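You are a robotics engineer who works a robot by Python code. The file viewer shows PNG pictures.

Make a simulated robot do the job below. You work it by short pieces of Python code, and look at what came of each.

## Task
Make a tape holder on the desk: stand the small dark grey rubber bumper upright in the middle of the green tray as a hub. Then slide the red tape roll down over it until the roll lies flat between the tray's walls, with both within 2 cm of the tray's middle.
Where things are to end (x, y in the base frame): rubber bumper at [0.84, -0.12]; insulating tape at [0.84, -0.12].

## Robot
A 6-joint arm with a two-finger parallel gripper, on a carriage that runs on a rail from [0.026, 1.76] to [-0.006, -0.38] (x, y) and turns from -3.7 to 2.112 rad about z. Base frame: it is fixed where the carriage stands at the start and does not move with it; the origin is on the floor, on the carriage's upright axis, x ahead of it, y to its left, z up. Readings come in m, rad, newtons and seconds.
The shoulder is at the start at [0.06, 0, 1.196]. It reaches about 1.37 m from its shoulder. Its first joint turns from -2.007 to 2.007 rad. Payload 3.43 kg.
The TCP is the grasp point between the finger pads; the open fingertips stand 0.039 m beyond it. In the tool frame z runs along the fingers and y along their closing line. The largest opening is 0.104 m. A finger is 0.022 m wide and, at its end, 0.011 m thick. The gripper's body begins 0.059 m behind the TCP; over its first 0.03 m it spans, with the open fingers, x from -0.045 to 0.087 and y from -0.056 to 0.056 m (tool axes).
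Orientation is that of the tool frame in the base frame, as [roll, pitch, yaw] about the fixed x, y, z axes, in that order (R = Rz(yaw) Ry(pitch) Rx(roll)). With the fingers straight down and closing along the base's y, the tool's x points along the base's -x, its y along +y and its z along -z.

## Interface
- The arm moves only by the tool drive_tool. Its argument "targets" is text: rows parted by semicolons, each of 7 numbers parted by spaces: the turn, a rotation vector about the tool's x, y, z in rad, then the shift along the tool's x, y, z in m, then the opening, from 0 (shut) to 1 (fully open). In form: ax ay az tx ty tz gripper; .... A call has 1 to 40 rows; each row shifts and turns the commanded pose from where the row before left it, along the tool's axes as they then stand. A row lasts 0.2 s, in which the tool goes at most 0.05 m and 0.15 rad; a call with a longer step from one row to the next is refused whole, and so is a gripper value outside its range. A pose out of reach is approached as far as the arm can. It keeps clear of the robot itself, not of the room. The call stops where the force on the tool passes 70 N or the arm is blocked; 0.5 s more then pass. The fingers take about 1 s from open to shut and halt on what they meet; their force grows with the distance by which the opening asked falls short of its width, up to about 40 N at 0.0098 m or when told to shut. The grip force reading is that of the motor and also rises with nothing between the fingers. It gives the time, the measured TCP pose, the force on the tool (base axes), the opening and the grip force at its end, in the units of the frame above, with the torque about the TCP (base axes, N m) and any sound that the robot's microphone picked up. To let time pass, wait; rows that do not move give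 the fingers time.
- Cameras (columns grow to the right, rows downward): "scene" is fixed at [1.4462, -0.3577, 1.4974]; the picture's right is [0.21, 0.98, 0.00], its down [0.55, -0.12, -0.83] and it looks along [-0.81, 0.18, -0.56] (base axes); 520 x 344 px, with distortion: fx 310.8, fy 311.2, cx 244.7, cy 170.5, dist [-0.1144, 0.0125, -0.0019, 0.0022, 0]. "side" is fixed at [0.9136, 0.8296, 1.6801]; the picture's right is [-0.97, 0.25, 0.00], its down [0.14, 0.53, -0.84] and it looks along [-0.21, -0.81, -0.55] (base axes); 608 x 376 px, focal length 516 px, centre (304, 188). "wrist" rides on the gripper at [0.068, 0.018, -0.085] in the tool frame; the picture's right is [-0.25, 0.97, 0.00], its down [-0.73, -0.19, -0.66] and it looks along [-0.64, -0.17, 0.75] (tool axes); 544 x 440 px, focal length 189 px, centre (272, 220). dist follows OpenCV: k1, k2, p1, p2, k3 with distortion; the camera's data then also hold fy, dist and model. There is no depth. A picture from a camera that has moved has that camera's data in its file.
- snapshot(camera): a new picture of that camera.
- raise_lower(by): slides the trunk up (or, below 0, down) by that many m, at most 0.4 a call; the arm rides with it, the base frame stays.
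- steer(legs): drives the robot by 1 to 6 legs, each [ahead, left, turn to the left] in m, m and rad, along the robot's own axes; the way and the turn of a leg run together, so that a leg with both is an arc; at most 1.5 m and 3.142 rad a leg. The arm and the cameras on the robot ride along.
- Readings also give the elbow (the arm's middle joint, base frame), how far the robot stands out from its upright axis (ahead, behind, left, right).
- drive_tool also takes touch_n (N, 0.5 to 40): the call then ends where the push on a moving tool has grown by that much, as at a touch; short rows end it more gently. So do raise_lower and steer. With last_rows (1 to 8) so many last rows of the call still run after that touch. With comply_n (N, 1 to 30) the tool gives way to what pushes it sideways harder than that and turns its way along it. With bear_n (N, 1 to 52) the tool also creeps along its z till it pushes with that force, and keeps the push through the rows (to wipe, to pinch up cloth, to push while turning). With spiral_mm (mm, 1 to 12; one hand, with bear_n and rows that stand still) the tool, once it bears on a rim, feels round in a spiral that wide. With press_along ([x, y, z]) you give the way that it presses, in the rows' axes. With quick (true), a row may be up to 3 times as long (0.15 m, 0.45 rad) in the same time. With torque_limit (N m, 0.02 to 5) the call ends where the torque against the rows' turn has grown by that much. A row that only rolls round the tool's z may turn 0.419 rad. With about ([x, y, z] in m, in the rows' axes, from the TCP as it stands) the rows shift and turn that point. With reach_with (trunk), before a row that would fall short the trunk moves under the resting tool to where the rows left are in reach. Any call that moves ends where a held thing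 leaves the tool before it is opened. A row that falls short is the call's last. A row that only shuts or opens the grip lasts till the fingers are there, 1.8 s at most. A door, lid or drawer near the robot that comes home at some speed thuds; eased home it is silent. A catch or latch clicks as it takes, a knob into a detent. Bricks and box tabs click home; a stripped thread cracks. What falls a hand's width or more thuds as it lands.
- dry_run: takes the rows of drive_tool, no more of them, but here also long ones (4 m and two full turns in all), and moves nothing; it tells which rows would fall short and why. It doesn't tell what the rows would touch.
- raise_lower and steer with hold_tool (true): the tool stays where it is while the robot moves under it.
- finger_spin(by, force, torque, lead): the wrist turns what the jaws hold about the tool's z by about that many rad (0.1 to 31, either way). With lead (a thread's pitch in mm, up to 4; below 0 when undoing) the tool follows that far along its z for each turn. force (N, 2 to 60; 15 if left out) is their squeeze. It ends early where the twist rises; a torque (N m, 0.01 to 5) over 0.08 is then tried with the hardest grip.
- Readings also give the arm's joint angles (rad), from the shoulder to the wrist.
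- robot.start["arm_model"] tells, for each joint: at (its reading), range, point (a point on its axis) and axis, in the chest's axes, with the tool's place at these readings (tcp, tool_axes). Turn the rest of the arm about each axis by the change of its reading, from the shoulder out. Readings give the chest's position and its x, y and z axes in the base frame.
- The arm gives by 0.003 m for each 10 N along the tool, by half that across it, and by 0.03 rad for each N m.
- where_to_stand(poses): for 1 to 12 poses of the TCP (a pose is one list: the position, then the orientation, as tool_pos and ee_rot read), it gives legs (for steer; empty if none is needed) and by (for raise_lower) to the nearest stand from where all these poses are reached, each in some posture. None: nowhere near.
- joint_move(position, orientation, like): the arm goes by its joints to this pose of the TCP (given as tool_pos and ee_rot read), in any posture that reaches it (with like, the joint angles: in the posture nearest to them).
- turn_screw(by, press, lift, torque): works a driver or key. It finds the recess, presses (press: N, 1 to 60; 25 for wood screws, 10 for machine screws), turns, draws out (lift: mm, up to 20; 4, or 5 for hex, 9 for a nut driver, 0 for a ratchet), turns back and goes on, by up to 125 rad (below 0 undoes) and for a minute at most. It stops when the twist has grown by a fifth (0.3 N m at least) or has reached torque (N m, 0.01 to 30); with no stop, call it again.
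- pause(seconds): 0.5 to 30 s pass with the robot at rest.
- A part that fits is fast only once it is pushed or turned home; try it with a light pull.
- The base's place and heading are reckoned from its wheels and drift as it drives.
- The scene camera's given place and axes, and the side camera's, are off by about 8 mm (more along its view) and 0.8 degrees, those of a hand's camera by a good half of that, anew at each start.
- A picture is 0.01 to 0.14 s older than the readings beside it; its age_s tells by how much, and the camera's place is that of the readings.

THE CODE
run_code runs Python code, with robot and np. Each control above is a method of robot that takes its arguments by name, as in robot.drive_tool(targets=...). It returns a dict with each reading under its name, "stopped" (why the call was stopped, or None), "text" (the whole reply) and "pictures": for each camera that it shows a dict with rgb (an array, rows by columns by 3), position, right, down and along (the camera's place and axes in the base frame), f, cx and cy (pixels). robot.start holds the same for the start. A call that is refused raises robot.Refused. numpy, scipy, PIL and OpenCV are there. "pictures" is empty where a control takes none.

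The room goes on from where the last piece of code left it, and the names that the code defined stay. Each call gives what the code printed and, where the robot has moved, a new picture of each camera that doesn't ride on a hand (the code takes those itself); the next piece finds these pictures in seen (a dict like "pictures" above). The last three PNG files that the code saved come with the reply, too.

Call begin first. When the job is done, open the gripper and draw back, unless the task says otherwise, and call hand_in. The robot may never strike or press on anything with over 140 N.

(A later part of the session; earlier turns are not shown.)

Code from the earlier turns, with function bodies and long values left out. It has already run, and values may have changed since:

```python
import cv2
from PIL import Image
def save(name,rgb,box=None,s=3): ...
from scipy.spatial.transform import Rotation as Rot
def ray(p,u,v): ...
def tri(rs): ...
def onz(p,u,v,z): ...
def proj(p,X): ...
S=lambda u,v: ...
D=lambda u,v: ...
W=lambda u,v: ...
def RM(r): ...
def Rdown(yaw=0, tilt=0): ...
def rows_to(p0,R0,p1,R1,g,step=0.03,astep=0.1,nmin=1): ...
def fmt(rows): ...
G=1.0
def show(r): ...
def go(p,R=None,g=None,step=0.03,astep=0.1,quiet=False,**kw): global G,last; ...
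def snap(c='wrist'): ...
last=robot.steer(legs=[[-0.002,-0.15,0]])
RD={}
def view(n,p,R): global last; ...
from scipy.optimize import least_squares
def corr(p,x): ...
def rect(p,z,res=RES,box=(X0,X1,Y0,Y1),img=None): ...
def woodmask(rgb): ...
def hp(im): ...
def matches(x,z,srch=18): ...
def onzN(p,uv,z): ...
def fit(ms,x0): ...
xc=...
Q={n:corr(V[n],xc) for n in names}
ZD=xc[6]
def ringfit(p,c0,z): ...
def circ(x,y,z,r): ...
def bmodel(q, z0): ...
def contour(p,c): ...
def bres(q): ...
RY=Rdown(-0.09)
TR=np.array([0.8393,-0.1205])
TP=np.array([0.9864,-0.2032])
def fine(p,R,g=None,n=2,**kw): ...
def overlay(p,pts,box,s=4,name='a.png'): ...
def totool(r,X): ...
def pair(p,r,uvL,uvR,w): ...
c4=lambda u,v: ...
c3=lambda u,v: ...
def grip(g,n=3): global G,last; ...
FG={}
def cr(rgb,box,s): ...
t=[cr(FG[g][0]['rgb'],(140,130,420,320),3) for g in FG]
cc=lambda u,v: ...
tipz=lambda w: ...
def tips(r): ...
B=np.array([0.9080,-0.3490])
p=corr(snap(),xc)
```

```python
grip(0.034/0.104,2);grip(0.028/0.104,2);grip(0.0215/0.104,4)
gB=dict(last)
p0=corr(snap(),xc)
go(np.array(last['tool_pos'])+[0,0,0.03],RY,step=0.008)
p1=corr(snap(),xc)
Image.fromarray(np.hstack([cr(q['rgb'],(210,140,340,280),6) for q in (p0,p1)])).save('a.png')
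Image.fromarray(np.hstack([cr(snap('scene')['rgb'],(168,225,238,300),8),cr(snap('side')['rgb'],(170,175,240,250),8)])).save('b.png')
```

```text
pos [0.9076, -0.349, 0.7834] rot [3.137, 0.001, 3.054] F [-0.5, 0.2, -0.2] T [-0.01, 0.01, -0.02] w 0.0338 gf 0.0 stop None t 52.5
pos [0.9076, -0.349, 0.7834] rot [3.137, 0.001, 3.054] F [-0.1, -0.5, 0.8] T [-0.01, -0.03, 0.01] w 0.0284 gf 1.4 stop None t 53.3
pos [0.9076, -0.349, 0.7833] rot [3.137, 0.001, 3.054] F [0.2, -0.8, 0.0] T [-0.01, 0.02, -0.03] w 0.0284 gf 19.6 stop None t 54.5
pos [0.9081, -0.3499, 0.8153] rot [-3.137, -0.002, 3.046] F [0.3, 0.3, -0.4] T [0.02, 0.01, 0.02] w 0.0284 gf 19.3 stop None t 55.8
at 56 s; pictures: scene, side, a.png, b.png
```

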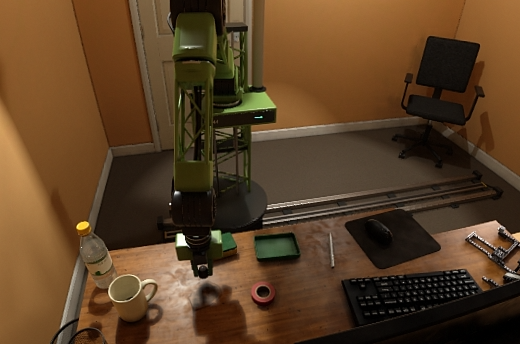

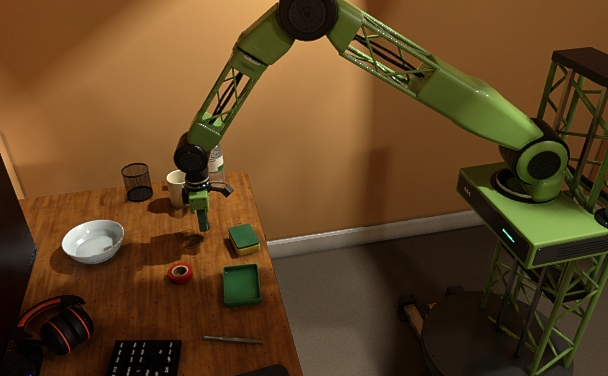

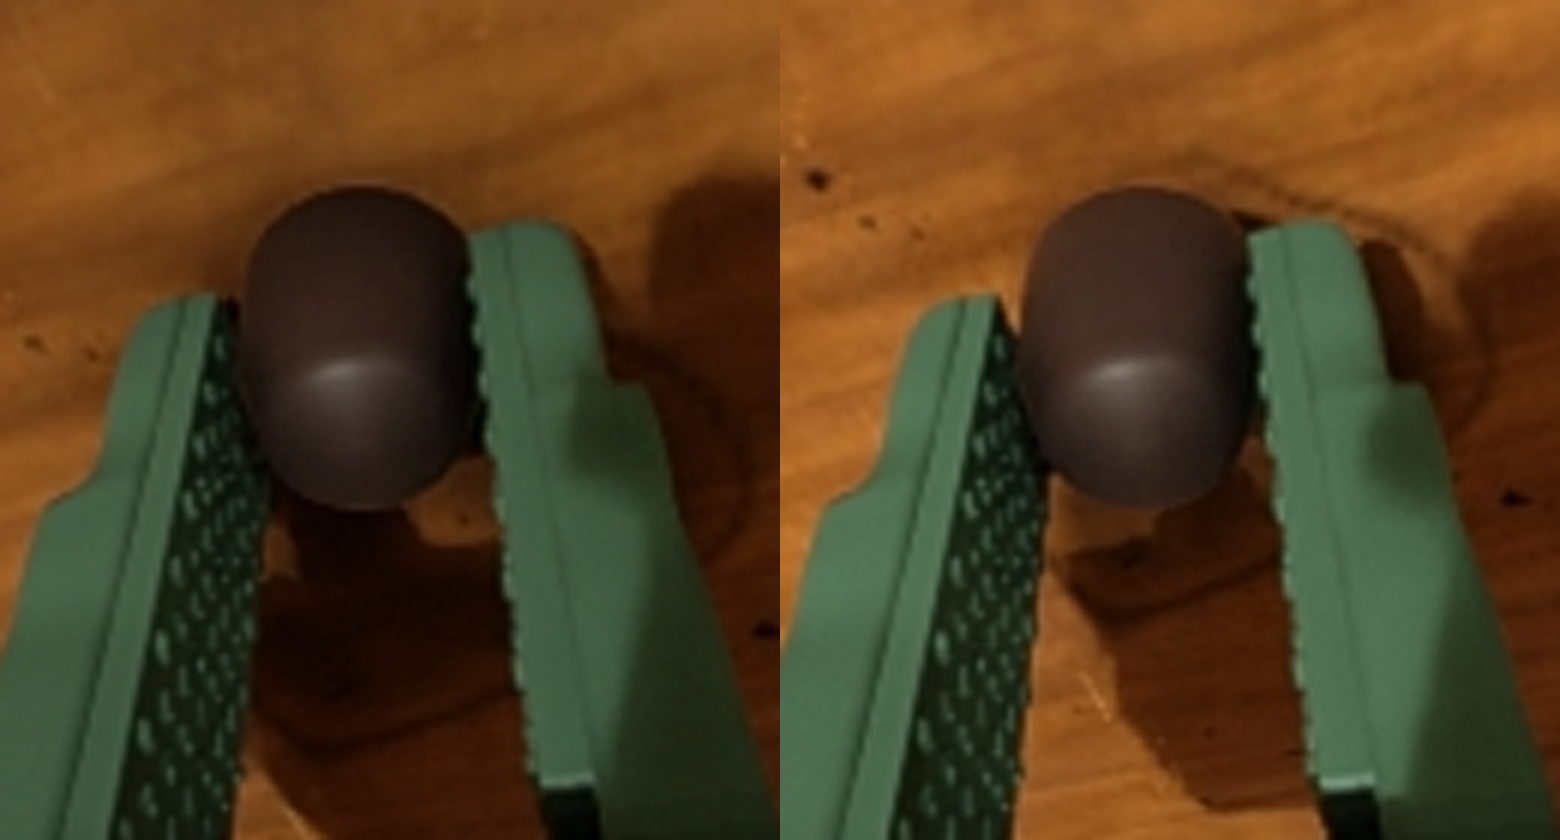

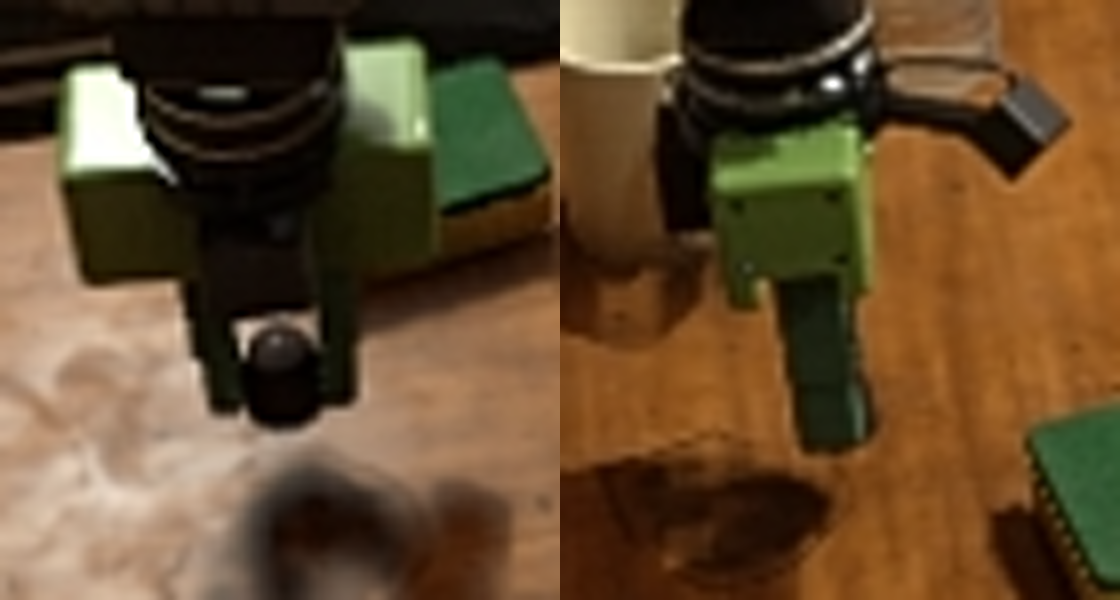

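```python
go([*B,0.86],RY,step=0.015)
go([*TR,0.86],RY,step=0.025)
fine([*TR,0.815],RY,step=0.012)
p=corr(snap(),xc)
def trayrim(c,z,a=0.045,b=0.065,yaw=-0.09):
    R=Rot.from_euler('z',yaw).as_matrix()
    return np.array([[a,b,0],[a,-b,0],[-a,-b,0],[-a,b,0]])@R.T+[*c,z]
overlay(p,[trayrim(TR,0.770),circ(*TR,0.754,0.014)],(110,50,450,300),3)
```

```text
pos [0.9092, -0.3478, 0.8578] rot [3.135, -0.002, 3.055] F [0.4, -0.7, -0.2] T [-0.01, 0.02, 0.02] w 0.0284 gf 19.0 stop None t 56.8
pos [0.8982, -0.3134, 0.8579] rot [3.135, 0.0, 3.055] F [-0.3, 0.6, 0.2] T [-0.09, 0.0, 0.02] w 0.0221 gf 0.1 stop stopped in row 3: the held thing left the tool; the commanded pose is now the measured one t 57.7
pos [0.8405, -0.12, 0.8156] rot [3.138, 0.0, 3.045] F [-0.3, -0.4, 0.7] T [-0.02, 0.02, 0.01] w 0.0221 gf 0.0 stop None t 62.3
at 62 s; pictures: scene, side, a.png
```

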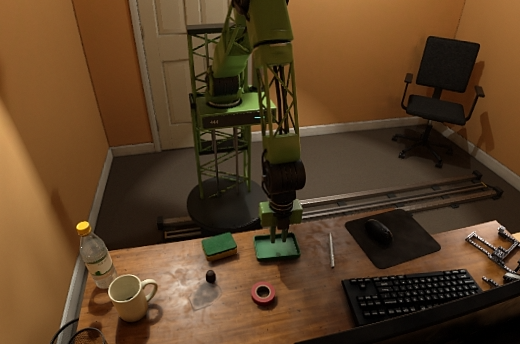

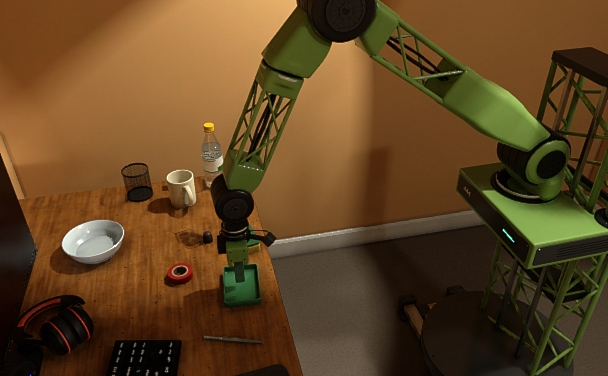

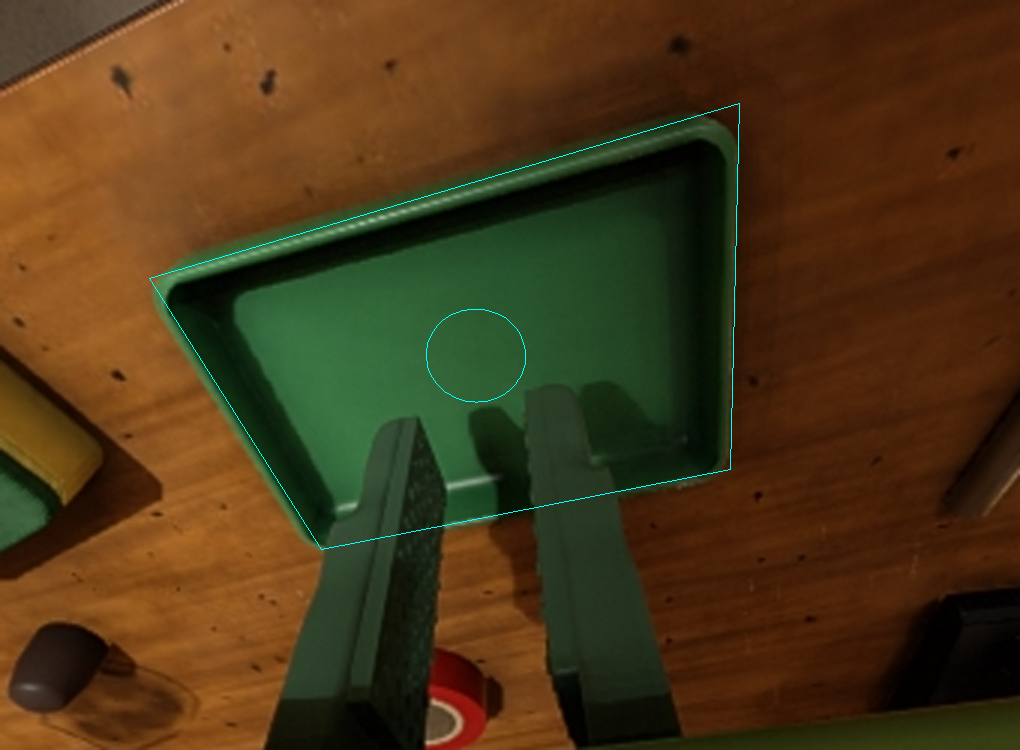

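```python
print(onz(p,110+48/3,50+690/3,ZD+0.026))
go([*TR,0.86],RY,g=0.6,step=0.02)
def view2(n,pos,R):
    global last
    go(pos,R,step=0.03,quiet=True); last=robot.pause(seconds=0.5); Q[n]=corr(snap(),xc);RD[n]=last
view2('c1',[0.87,-0.27,0.84],Rdown(-0.5))
view2('c2',[0.85,-0.33,0.84],Rdown(0))
view2('c3',[0.9,-0.33,0.83],RY)
tiles=[]
for n in ['c1','c2','c3']:
    u,v=proj(Q[n],[0.9,-0.33,0.765])[0];u0,v0=int(u)-40,int(v)-40
    tiles.append(cr(Q[n]['rgb'],(u0,v0,u0+80,v0+80),6))
Image.fromarray(np.hstack(tiles)).save('a.png')
show(last)
```

```text
[ 0.9049 -0.3278  0.7774]
pos [0.839, -0.1223, 0.8592] rot [-3.138, 0.003, 3.055] F [0.1, 1.0, -0.4] T [0.0, -0.02, 0.01] w 0.0622 gf 0.1 stop None t 63.3
pos [0.902, -0.3294, 0.8303] rot [3.136, -0.007, 3.053] F [-0.2, -0.3, 1.4] T [-0.01, -0.01, -0.01] w 0.0622 gf 0.0 stop None t 68.6
at 69 s; pictures: scene, side, a.png
```

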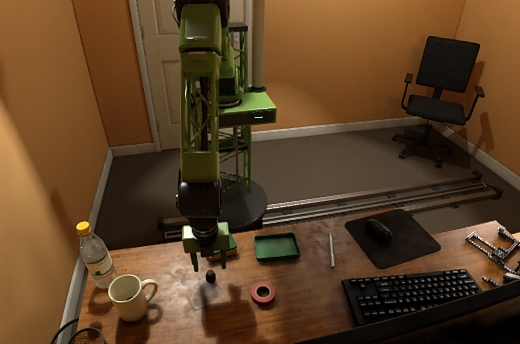

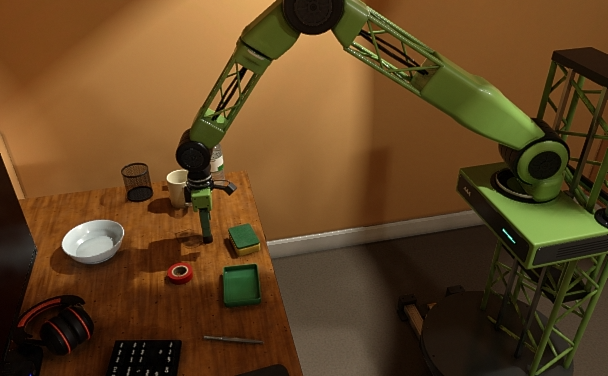

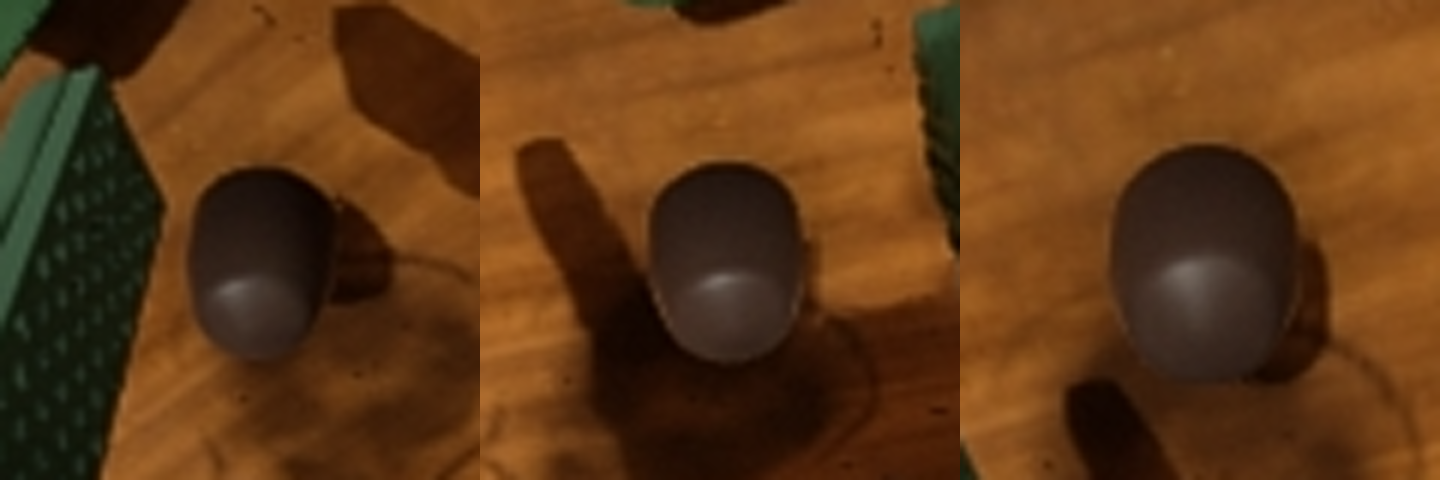

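```python
def contour2(p,c,H=45):
    u,v=proj(p,c)[0];u0,v0=int(u)-H,int(v)-H
    im=cv2.resize(p['rgb'][v0:v0+2*H,u0:u0+2*H],None,fx=6,fy=6,interpolation=cv2.INTER_CUBIC).astype(np.float32)
    im=cv2.GaussianBlur(im,(0,0),1.5)
    d=im[...,0]-im[...,2]
    m=((d<45)&(im[...,1]<im[...,0]+3)).astype(np.uint8)
    n_,lab=cv2.connectedComponents(m);l=lab[H*6,H*6]
    cs=cv2.findContours((lab==l).astype(np.uint8),cv2.RETR_EXTERNAL,cv2.CHAIN_APPROX_NONE)[0][0].reshape(-1,2)[::5].astype(float)
    c0=np.array([H*6,H*6.]);out=[]
    for q in cs:
        n=(q-c0)/np.linalg.norm(q-c0);pp=(q+np.outer(np.arange(-14,16),n)).astype(np.float32)
        g=cv2.remap(im[...,0],pp[:,:1],pp[:,1:],cv2.INTER_LINEAR).ravel()
        if g[-1]-g[0]<35: continue
        k=np.gradient(g).argmax();out.append(pp[k])
    return (np.array(out)+0.5)/6-0.5+[u0,v0]
def bm(q,z0=ZD):
    return np.vstack([circ(q[0],q[1],z0,q[2]),circ(q[0],q[1],z0+q[7],q[6]),circ(q[0],q[1],z0+q[4],q[3]),circ(q[0],q[1],z0+q[4]+q[5]*.75,q[3]*.5),circ(q[0],q[1],z0+q[4]+q[5],0.0005)])
def fitb(ns,q0,free,z0=ZD):
    CT={n:contour2(Q[n],[q0[0],q0[1],z0+0.016]) for n in ns};q0=np.array(q0,float)
    def full(x): q=q0.copy();q[free]=x;return q
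    def f(x):
        r=[]
        for n in ns:
            h=cv2.convexHull(proj(Q[n],bm(full(x),z0)).astype(np.float32))
            r+=[cv2.pointPolygonTest(h,(float(a),float(b)),True) for a,b in CT[n]]
        return np.array(r)
    s=least_squares(f,q0[free],loss='cauchy',f_scale=0.5,x_scale=0.001,jac=lambda x:np.array([(f(x+e*2e-4)-f(x-e*2e-4))/4e-4 for e in np.eye(len(x))]).T)
    q=full(s.x);print(q,np.median(abs(s.fun)),len(s.fun))
    tiles=[]
    for n in ns:
        u,v=proj(Q[n],[q[0],q[1],z0+.016])[0];u0,v0=int(u)-35,int(v)-35
        im=cr(Q[n]['rgb'],(u0,v0,u0+70,v0+70),6)
        h=cv2.convexHull(((proj(Q[n],bm(q,z0))-[u0,v0]+.5)*6-.5).astype(np.int32))
        cv2.polylines(im,[h],True,(0,255,255),1);tiles.append(im)
    Image.fromarray(np.hstack(tiles)).save('a.png')
    return q
q_old=fitb(['tray','bump','y3','y5','y8'],[0.908,-0.3495,0.014,0.011,0.025,0.003,0.014,0.01],list(range(8)))
q_new=fitb(['c1','c2','c3'],[0.903,-0.329,0.014,0.011,0.025,0.003,0.014,0.01],list(range(8)))
```

```text
[ 0.9083 -0.3493  0.0143  0.0109  0.0261  0.0061  0.0144  0.0141] 0.4867050858913223 449
[ 0.9074 -0.3313  0.0165  0.0149  0.0215  0.0149  0.0161  0.01  ] 1.0324651067074706 259
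at 69 s; pictures: a.png
```

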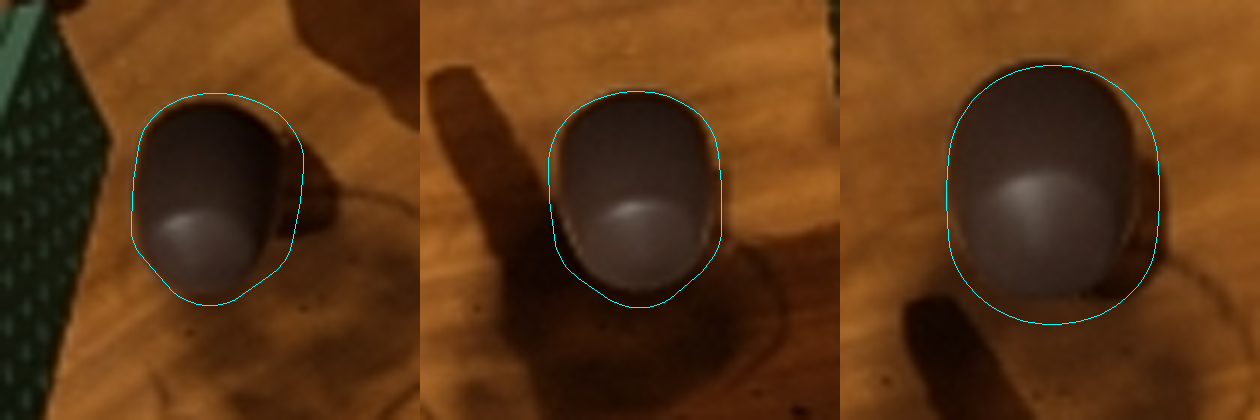

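```python
def contour2(p,c,H=45):
    u,v=proj(p,c)[0];u0,v0=int(u)-H,int(v)-H
    im=cv2.resize(p['rgb'][v0:v0+2*H,u0:u0+2*H],None,fx=6,fy=6,interpolation=cv2.INTER_CUBIC).astype(np.float32)
    im=cv2.GaussianBlur(im,(0,0),2.5)
    m=(((im[...,2]+6)/(im[...,0]+6)>0.43)&(im[...,1]<im[...,0])).astype(np.uint8)
    m=cv2.morphologyEx(m,cv2.MORPH_OPEN,cv2.getStructuringElement(cv2.MORPH_ELLIPSE,(41,41)))
    n_,lab=cv2.connectedComponents(m);l=lab[H*6,H*6]
    cs=cv2.findContours((lab==l).astype(np.uint8),cv2.RETR_EXTERNAL,cv2.CHAIN_APPROX_NONE)[0][0].reshape(-1,2)[::5].astype(float)
    return (cs+0.5)/6-0.5+[u0,v0]
q_new=fitb(['c1','c2','c3'],[0.905,-0.331,0.014,0.011,0.025,0.003,0.014,0.01],list(range(8)))
```

```text
[ 0.9022 -0.3311  0.0102  0.0102  0.03   -0.0026  0.0116  0.0206] 0.516446253618298 305
at 69 s; pictures: a.png
```

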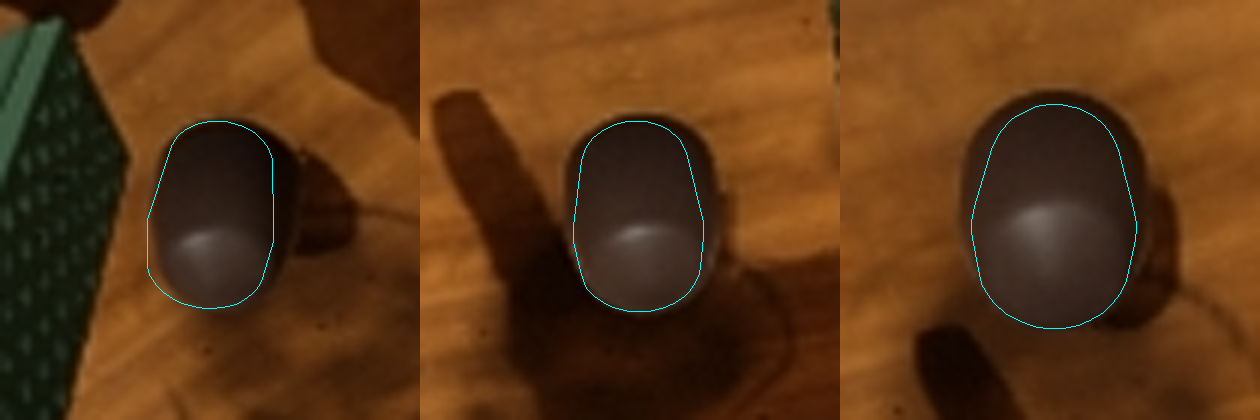

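```python
HP={'c1':[(260,166),(220,174),(195,205),(187,262),(197,318),(225,352),(262,362),(300,345),(325,300),(337,245),(333,205),(300,175)],
'c2':[(725,162),(685,170),(657,197),(648,240),(653,290),(672,335),(700,357),(730,363),(765,354),(793,322),(803,270),(800,210),(770,172)],
'c3':[(1203,143),(1155,157),(1122,195),(1110,255),(1118,310),(1145,358),(1200,383),(1255,367),(1288,322),(1300,260),(1290,200),(1255,158)]}
HC={}
for n,pts in HP.items():
    u,v=proj(Q[n],[0.9,-0.33,0.765])[0];a=np.array(pts,float);a[:,0]%=480
    HC[id(Q[n])]=(a+.5)/6-.5+[int(u)-40,int(v)-40]
contour2=lambda p,c:HC[id(p)]
q_new=fitb(['c1','c2','c3'],[0.905,-0.331,0.014,0.011,0.027,0.003,0.014,0.01],[0,1,2,3,4,6,7])
```

```text
[ 0.9044 -0.3311  0.014   0.0099  0.0291  0.003   0.0146  0.0126] 0.4498053790228297 37
at 69 s; pictures: a.png
```

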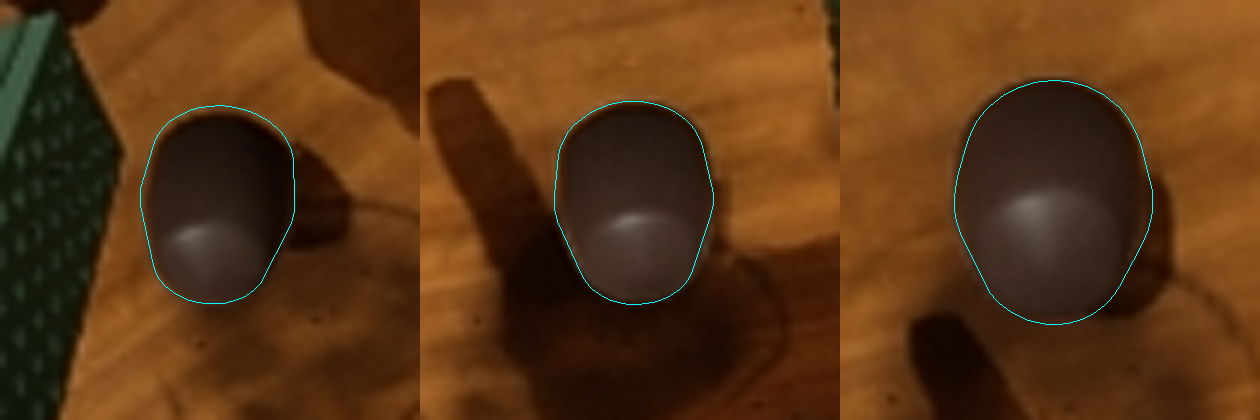

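```python
B=np.array([0.9044,-0.3311])
grip(0.042/0.104)
fine([*B,0.817],RY,step=0.008,n=3)
go([*B,0.786],RY,step=0.004,touch_n=5)
if not last['stopped']:
    go([*B,0.772],RY,step=0.0007,touch_n=3)
print(last['text'])
last=robot.pause(seconds=0.6);show(last)
p=corr(snap(),xc)
overlay(p,[circ(*B,ZD,0.0143),circ(*B,ZD+0.028,0.0105)]+tips(last),(200,130,360,290),6)
```

```text
pos [0.9019, -0.3294, 0.8303] rot [3.136, -0.007, 3.053] F [-0.7, 0.3, -0.3] T [0.01, -0.02, 0.0] w 0.0418 gf 0.1 stop None t 69.5
pos [0.9041, -0.331, 0.8176] rot [-3.139, 0.002, 3.054] F [0.0, 0.5, -0.4] T [-0.02, 0.04, -0.01] w 0.0418 gf 0.1 stop None t 70.3
pos [0.9038, -0.3318, 0.7855] rot [-3.138, 0.001, 3.045] F [-0.2, 0.4, 0.2] T [-0.06, -0.03, -0.01] w 0.0418 gf 0.0 stop None t 72.3
pos [0.9047, -0.3297, 0.7778] rot [-3.14, 0.001, 3.05] F [-1.0, 0.0, -0.5] T [0.0, 0.01, 0.0] w 0.0418 gf 0.1 stop stopped in row 13: the force on the tool changed by as much as was asked; the commanded pose now lies on the row's line, as far along as the tool got t 75.3
clock: 75.3
tool_pos: [0.9047, -0.3297, 0.7778]
ee_rot: [-3.14, 0.001, 3.05]
ft_force: [-1.0, 0.0, -0.5]
torque: [0.0, 0.01, 0.0]
width: 0.0418
grip_force: 0.1
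joint angles: [0.213, 0.969, 0.0, 1.649, 0.0, 0.524, -0.119]
elbow: [0.6411, -0.2761, 1.3674]
joints allow a turn about the tool's z of: [3.142, -2.793]
trunk travel left (down, up): [-0.631, 0.359]
robot x, y, heading: [0.0011, -0.146, -0.005]
stands out: [0.973, 0.247, 2.142, 0.462]
chest position: [-0.0031, -0.1495, 1.0151]
chest axes: [[1.0, 0.002, 0.0], [-0.002, 1.0, 0.0], [0.0, 0.0, 1.0]]
stopped in row 13: the force on the tool changed by as much as was asked; the commanded pose now lies on the row's line, as far along as the tool got
pos [0.9047, -0.3296, 0.7778] rot [-3.14, 0.001, 3.05] F [-0.4, -0.2, 0.5] T [0.01, 0.02, 0.01] w 0.0418 gf 0.1 stop None t 75.9
at 76 s; pictures: scene, side, a.png
```

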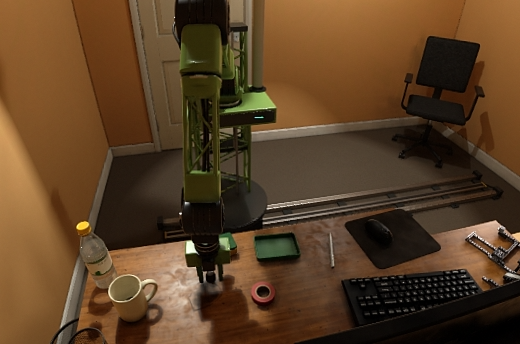

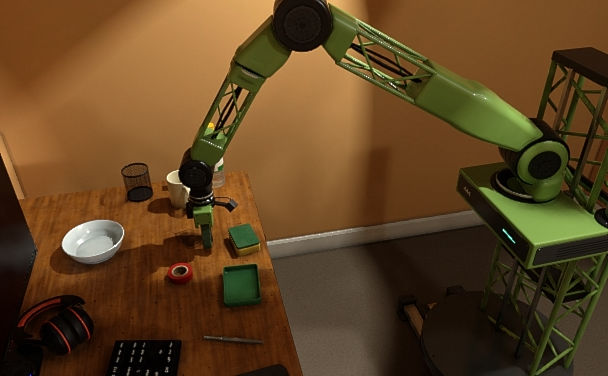

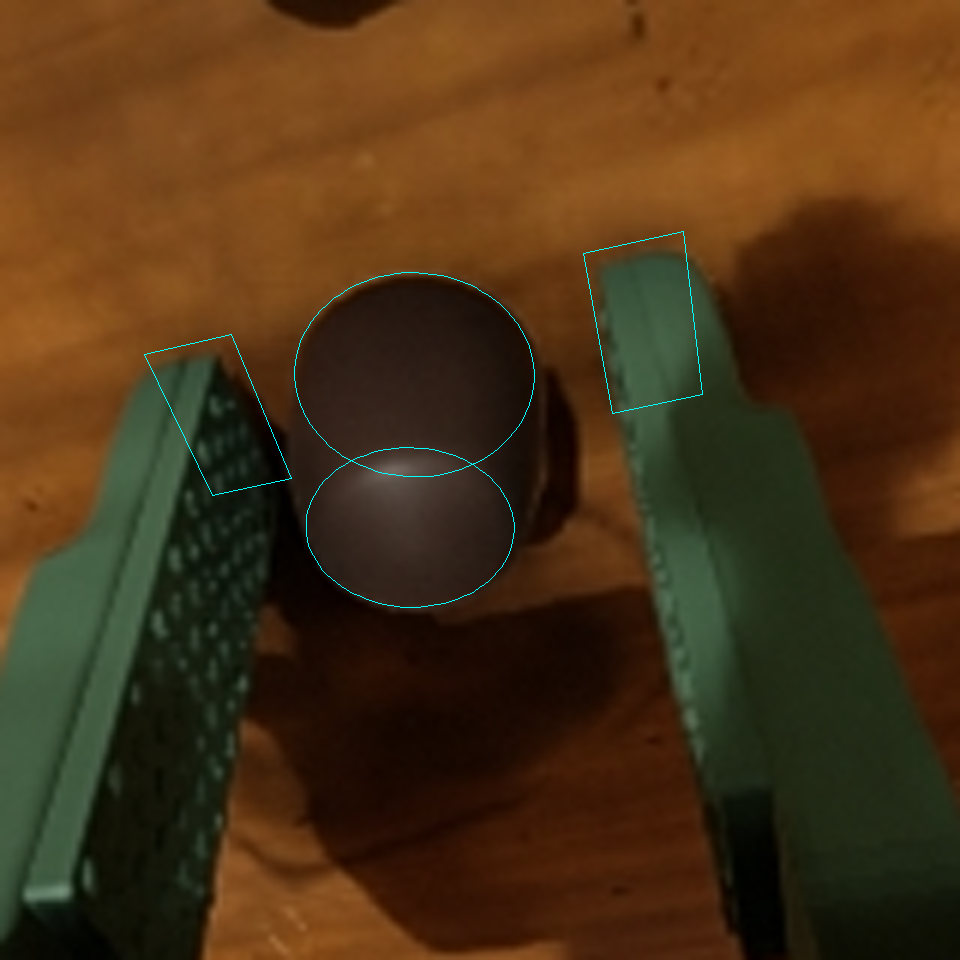

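```python
grip(0.034/0.104,2)
go([B[0],B[1],0.7768],RY,step=0.0007,touch_n=3)
grip(0.029/0.104,2);grip(0.0235/0.104,4)
gB=dict(last)
ps=[corr(snap(),xc)]
go(np.array(last['tool_pos'])+[0,0,0.008],RY,step=0.002)
ps.append(corr(snap(),xc))
last=robot.pause(seconds=6);show(last)
ps.append(corr(snap(),xc))
Image.fromarray(np.hstack([cr(q['rgb'],(225,160,315,260),6) for q in ps])).save('a.png')
```

```text
pos [0.9032, -0.3313, 0.7794] rot [-3.14, 0.001, 3.05] F [0.0, -0.9, 0.0] T [-0.05, -0.04, 0.0] w 0.0341 gf 0.0 stop None t 77.3
pos [0.9044, -0.3312, 0.778] rot [-3.14, 0.001, 3.05] F [0.8, -0.5, 2.5] T [0.02, 0.05, 0.0] w 0.0338 gf 0.0 stop None t 78.5
pos [0.9042, -0.3313, 0.7765] rot [-3.14, 0.001, 3.05] F [-1.0, -0.4, 0.2] T [-0.02, 0.01, -0.02] w 0.0289 gf 0.0 stop None t 79.3
pos [0.9042, -0.3313, 0.7764] rot [-3.14, 0.001, 3.05] F [0.0, -0.3, -0.7] T [-0.02, -0.01, 0.02] w 0.0282 gf 15.2 stop None t 80.5
pos [0.9052, -0.3309, 0.7842] rot [-3.14, 0.001, 3.05] F [-0.3, 0.3, -1.0] T [0.01, 0.0, 0.01] w 0.0282 gf 14.3 stop None t 81.8
pos [0.9052, -0.3311, 0.784] rot [-3.14, 0.001, 3.05] F [0.1, -0.3, 0.1] T [0.0, -0.03, -0.03] w 0.0282 gf 14.0 stop None t 87.8
at 88 s; pictures: scene, side, a.png
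```

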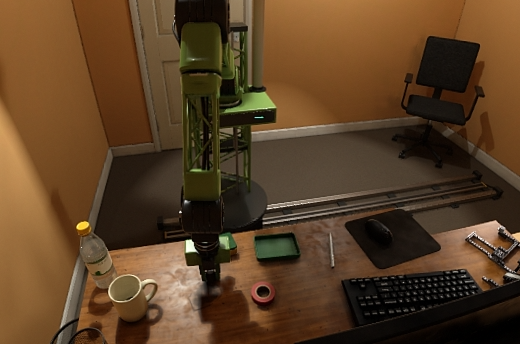

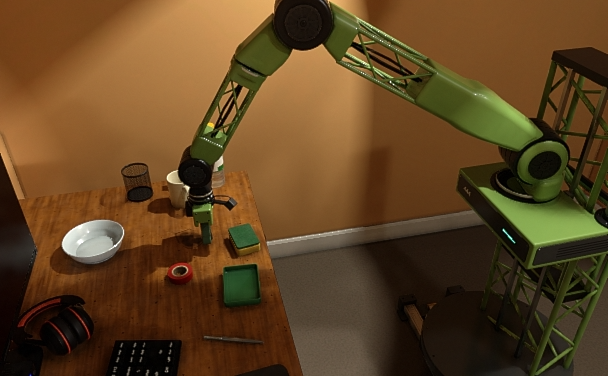

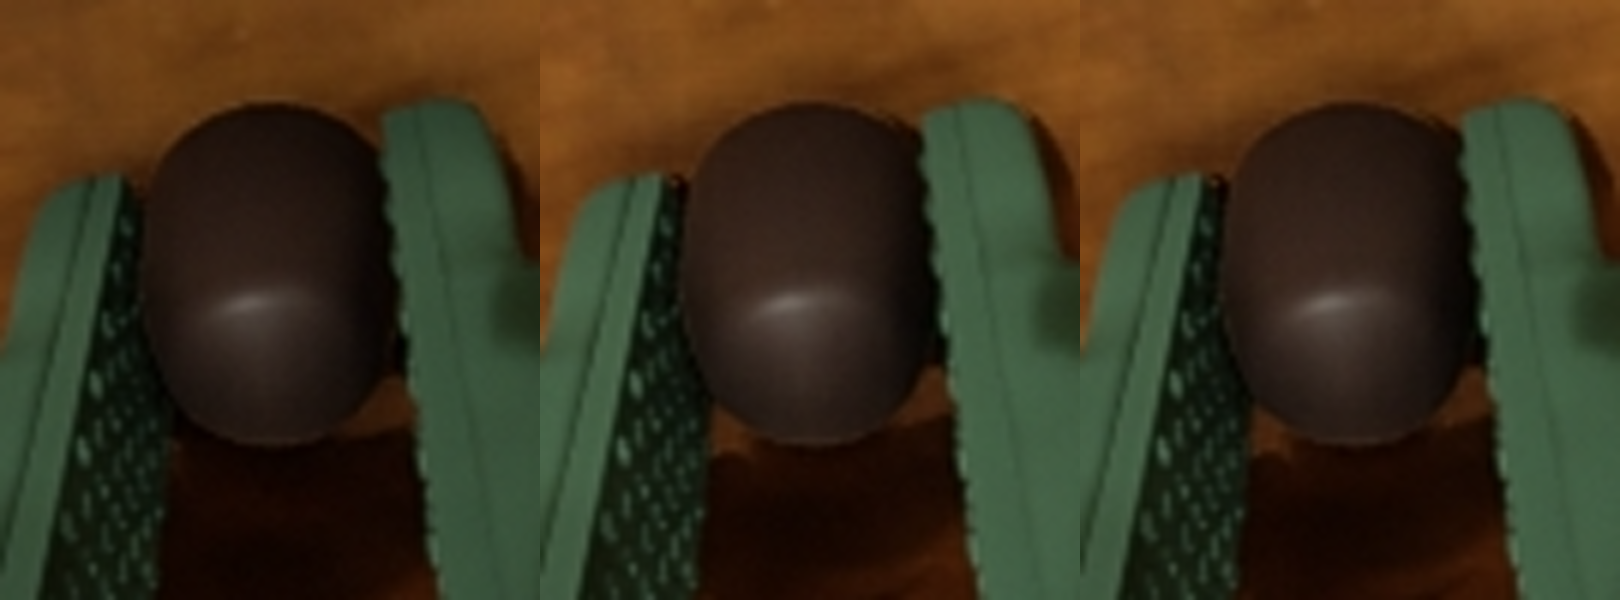

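```python
def held(wmin): 
    assert not last['stopped'] and last['width']>wmin and last['grip_force']>5, 'check hold'
ps=[]
go([0.91,-0.32,0.792],RY,step=0.005);held(0.027)
go([0.91,-0.245,0.792],RY,step=0.008);held(0.027);ps.append(corr(snap(),xc))
go([0.905,-0.24,0.810],RY,step=0.005);held(0.027)
go([*TR,0.810],RY,step=0.008);held(0.027)
fine([*TR,0.795],RY,step=0.004,touch_n=4);held(0.027)
p=corr(snap(),xc);ps.append(p)
Image.fromarray(np.hstack([cr(q['rgb'],(225,160,315,260),6) for q in ps])).save('b.png')
overlay(p,[trayrim(TR,0.770),circ(*TR,0.754,0.014)],(110,50,450,300),3)
```

```text
pos [0.9084, -0.32, 0.7917] rot [3.136, 0.001, 3.056] F [-1.6, 0.5, -0.2] T [0.01, 0.01, 0.0] w 0.0282 gf 14.9 stop None t 88.7
pos [0.9103, -0.246, 0.7939] rot [3.136, 0.001, 3.056] F [0.6, -0.1, 0.5] T [0.04, 0.03, -0.04] w 0.0282 gf 14.5 stop None t 91.2
pos [0.9059, -0.2382, 0.8086] rot [-3.137, 0.0, 3.048] F [-0.3, 0.3, -0.6] T [-0.04, 0.01, -0.06] w 0.0282 gf 14.2 stop None t 92.4
pos [0.8404, -0.1231, 0.8101] rot [-3.137, 0.0, 3.048] F [0.3, -1.3, 0.5] T [0.0, -0.04, 0.03] w 0.0282 gf 14.7 stop None t 96.2
pos [0.8398, -0.1203, 0.7954] rot [3.137, 0.0, 3.056] F [-0.3, 0.3, 0.0] T [0.01, -0.04, 0.03] w 0.0282 gf 14.6 stop None t 97.5
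at 97 s; pictures: scene, side, b.png, a.png
```

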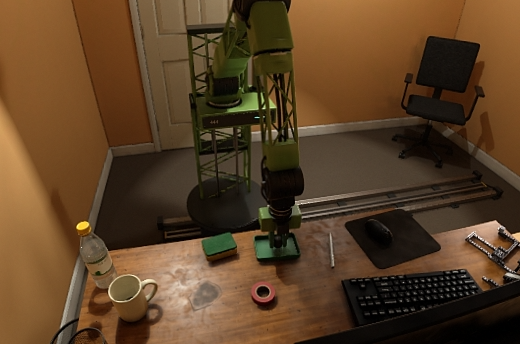

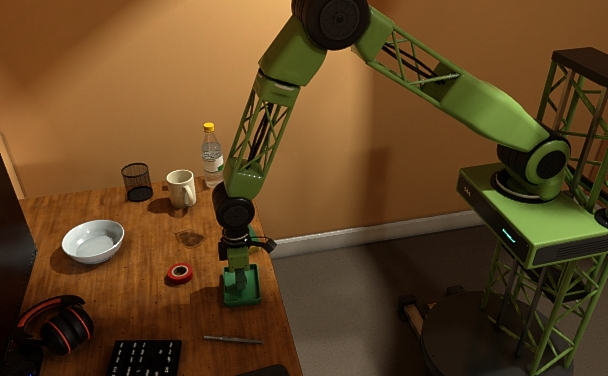

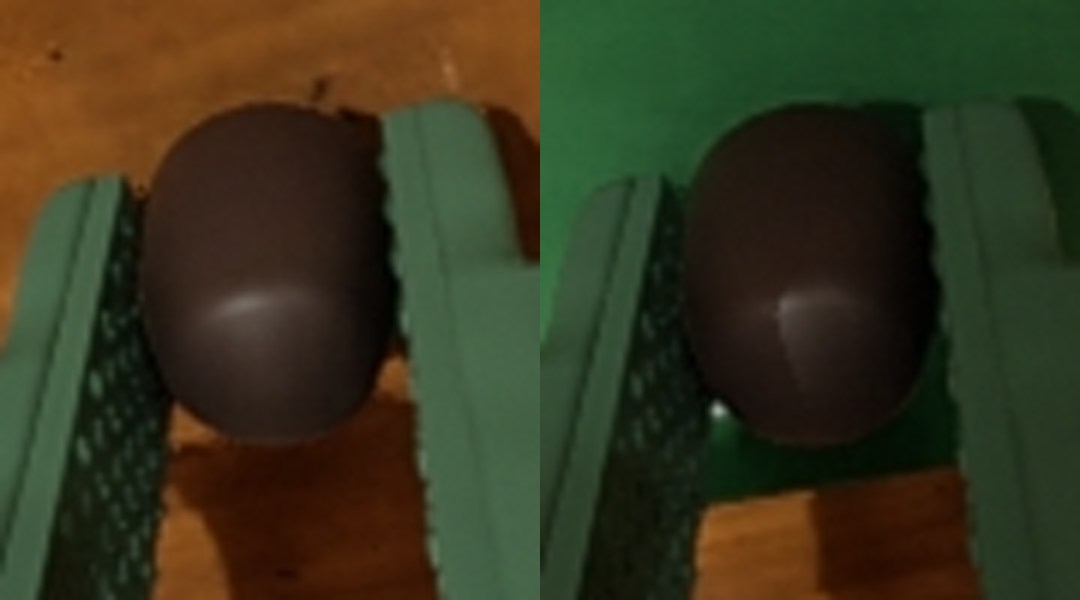

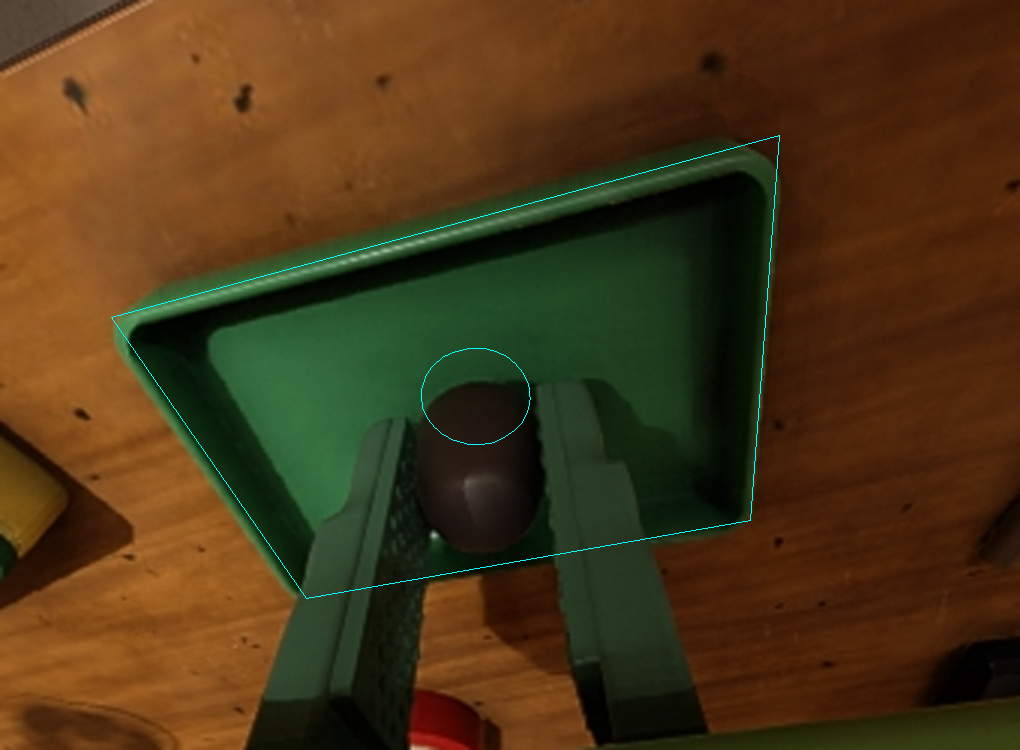

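```python
TR=np.array([0.8397,-0.1205])
go([*TR,0.786],RY,step=0.002,touch_n=3)
if not last['stopped']: go([*TR,0.774],RY,step=0.0006,touch_n=2.5)
last=robot.pause(seconds=0.8);show(last)
p=corr(snap(),xc)
Image.fromarray(np.hstack([cr(q['rgb'],(225,160,315,260),6) for q in [ps[-1],p]])).save('b.png')
```

```text
pos [0.8385, -0.1198, 0.7859] rot [3.139, 0.0, 3.047] F [0.2, -0.6, -1.0] T [-0.01, -0.01, 0.02] w 0.0282 gf 14.7 stop None t 98.8
pos [0.8403, -0.1204, 0.7793] rot [3.139, 0.0, 3.047] F [-0.1, 0.4, 0.2] T [-0.04, -0.03, 0.01] w 0.0282 gf 14.2 stop stopped in row 12: the force on the tool changed by as much as was asked; the commanded pose now lies on the row's line, as far along as the tool got t 101.7
pos [0.8403, -0.1204, 0.7793] rot [3.139, 0.0, 3.047] F [-0.3, -0.8, 0.5] T [-0.02, 0.01, 0.01] w 0.0282 gf 14.8 stop None t 102.5
at 102 s; pictures: scene, side, b.png
```

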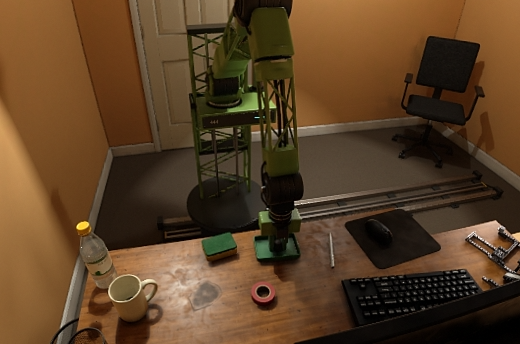

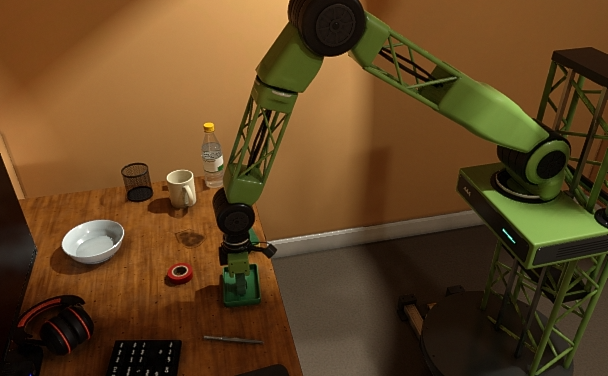

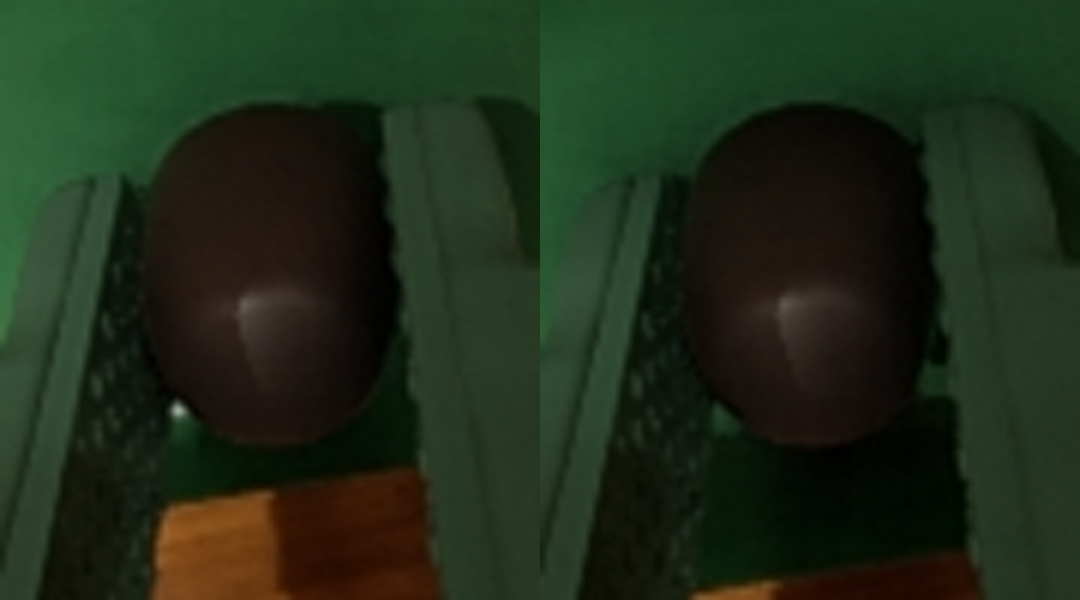

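```python
PB=np.array(last['tool_pos'])
grip(0.0325/0.104,3)
last=robot.drive_tool(targets=fmt([[0,0,0,0,0,-0.0015,0.036/0.104],[0,0,0,0,0,-0.0015,0.040/0.104],[0,0,0,0,0,-0.002,0.044/0.104],[0,0,0,0,0,-0.002,0.048/0.104]]));G=0.048/0.104;show(last)
go([*PB[:2],0.83],RY,step=0.008)
last=robot.pause(seconds=0.5)
p=corr(snap(),xc);Q['d1']=p
overlay(p,[trayrim(TR,0.770),circ(*PB[:2],0.754,0.0143),circ(*PB[:2],0.754+0.028,0.0105)],(150,70,400,270),4)
```

```text
pos [0.8399, -0.1193, 0.7796] rot [-3.138, 0.0, 3.049] F [-1.3, -0.1, 2.6] T [0.07, -0.04, -0.02] w 0.0324 gf 0.0 stop None t 103.4
pos [0.8391, -0.1191, 0.7871] rot [-3.14, 0.0, 3.049] F [-0.8, 0.9, 0.1] T [0.0, -0.01, 0.04] w 0.0477 gf 0.2 stop None t 104.6
pos [0.8411, -0.1217, 0.8298] rot [-3.14, 0.0, 3.049] F [0.9, 0.4, 0.0] T [0.0, 0.04, 0.03] w 0.0477 gf 0.1 stop None t 106.2
at 107 s; pictures: scene, side, a.png
```

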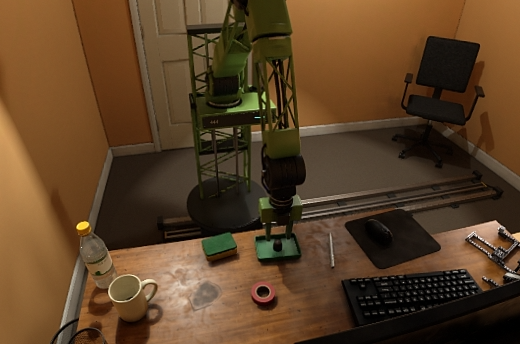

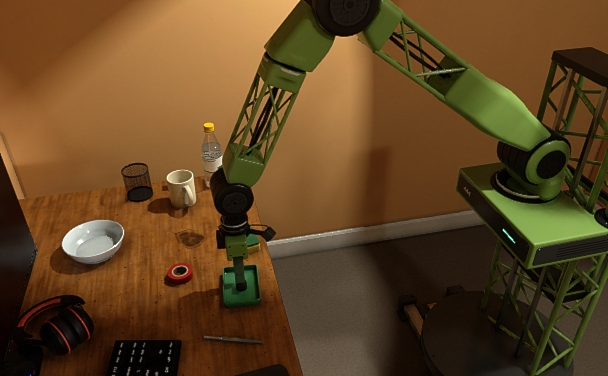

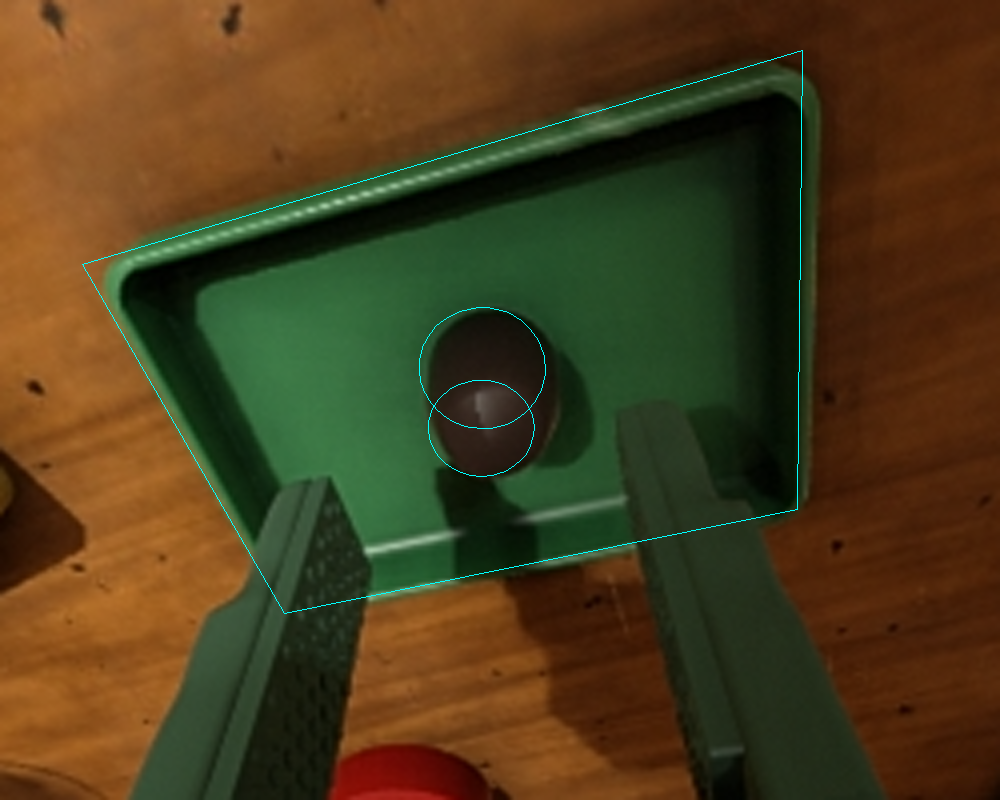

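```python
go([0.86,-0.14,0.85],RY,g=0.080/0.104,step=0.012);last=robot.pause(seconds=0.5);Q['d2']=corr(snap(),xc)
go([*TP,0.85],RY,step=0.02)
fine([*TP,0.818],RY,step=0.008,n=3)
p=corr(snap(),xc)
overlay(p,[circ(*TP,0.7705,0.031),circ(*TP,0.7705,0.017)]+tips(last),(160,100,420,300))
```

```text
pos [0.8601, -0.1386, 0.85] rot [-3.14, -0.001, 3.057] F [-0.1, -0.2, 0.0] T [0.0, -0.02, 0.03] w 0.0795 gf 0.0 stop None t 107.7
pos [0.9865, -0.203, 0.8502] rot [3.14, -0.006, 3.047] F [-0.5, 0.3, 0.5] T [-0.01, 0.0, -0.03] w 0.0795 gf 0.0 stop None t 110.2
pos [0.9874, -0.2045, 0.8179] rot [3.141, -0.003, 3.05] F [-0.5, 0.3, 0.3] T [-0.03, -0.03, -0.01] w 0.0795 gf 0.0 stop None t 112.4
at 112 s; pictures: scene, side, a.png
```

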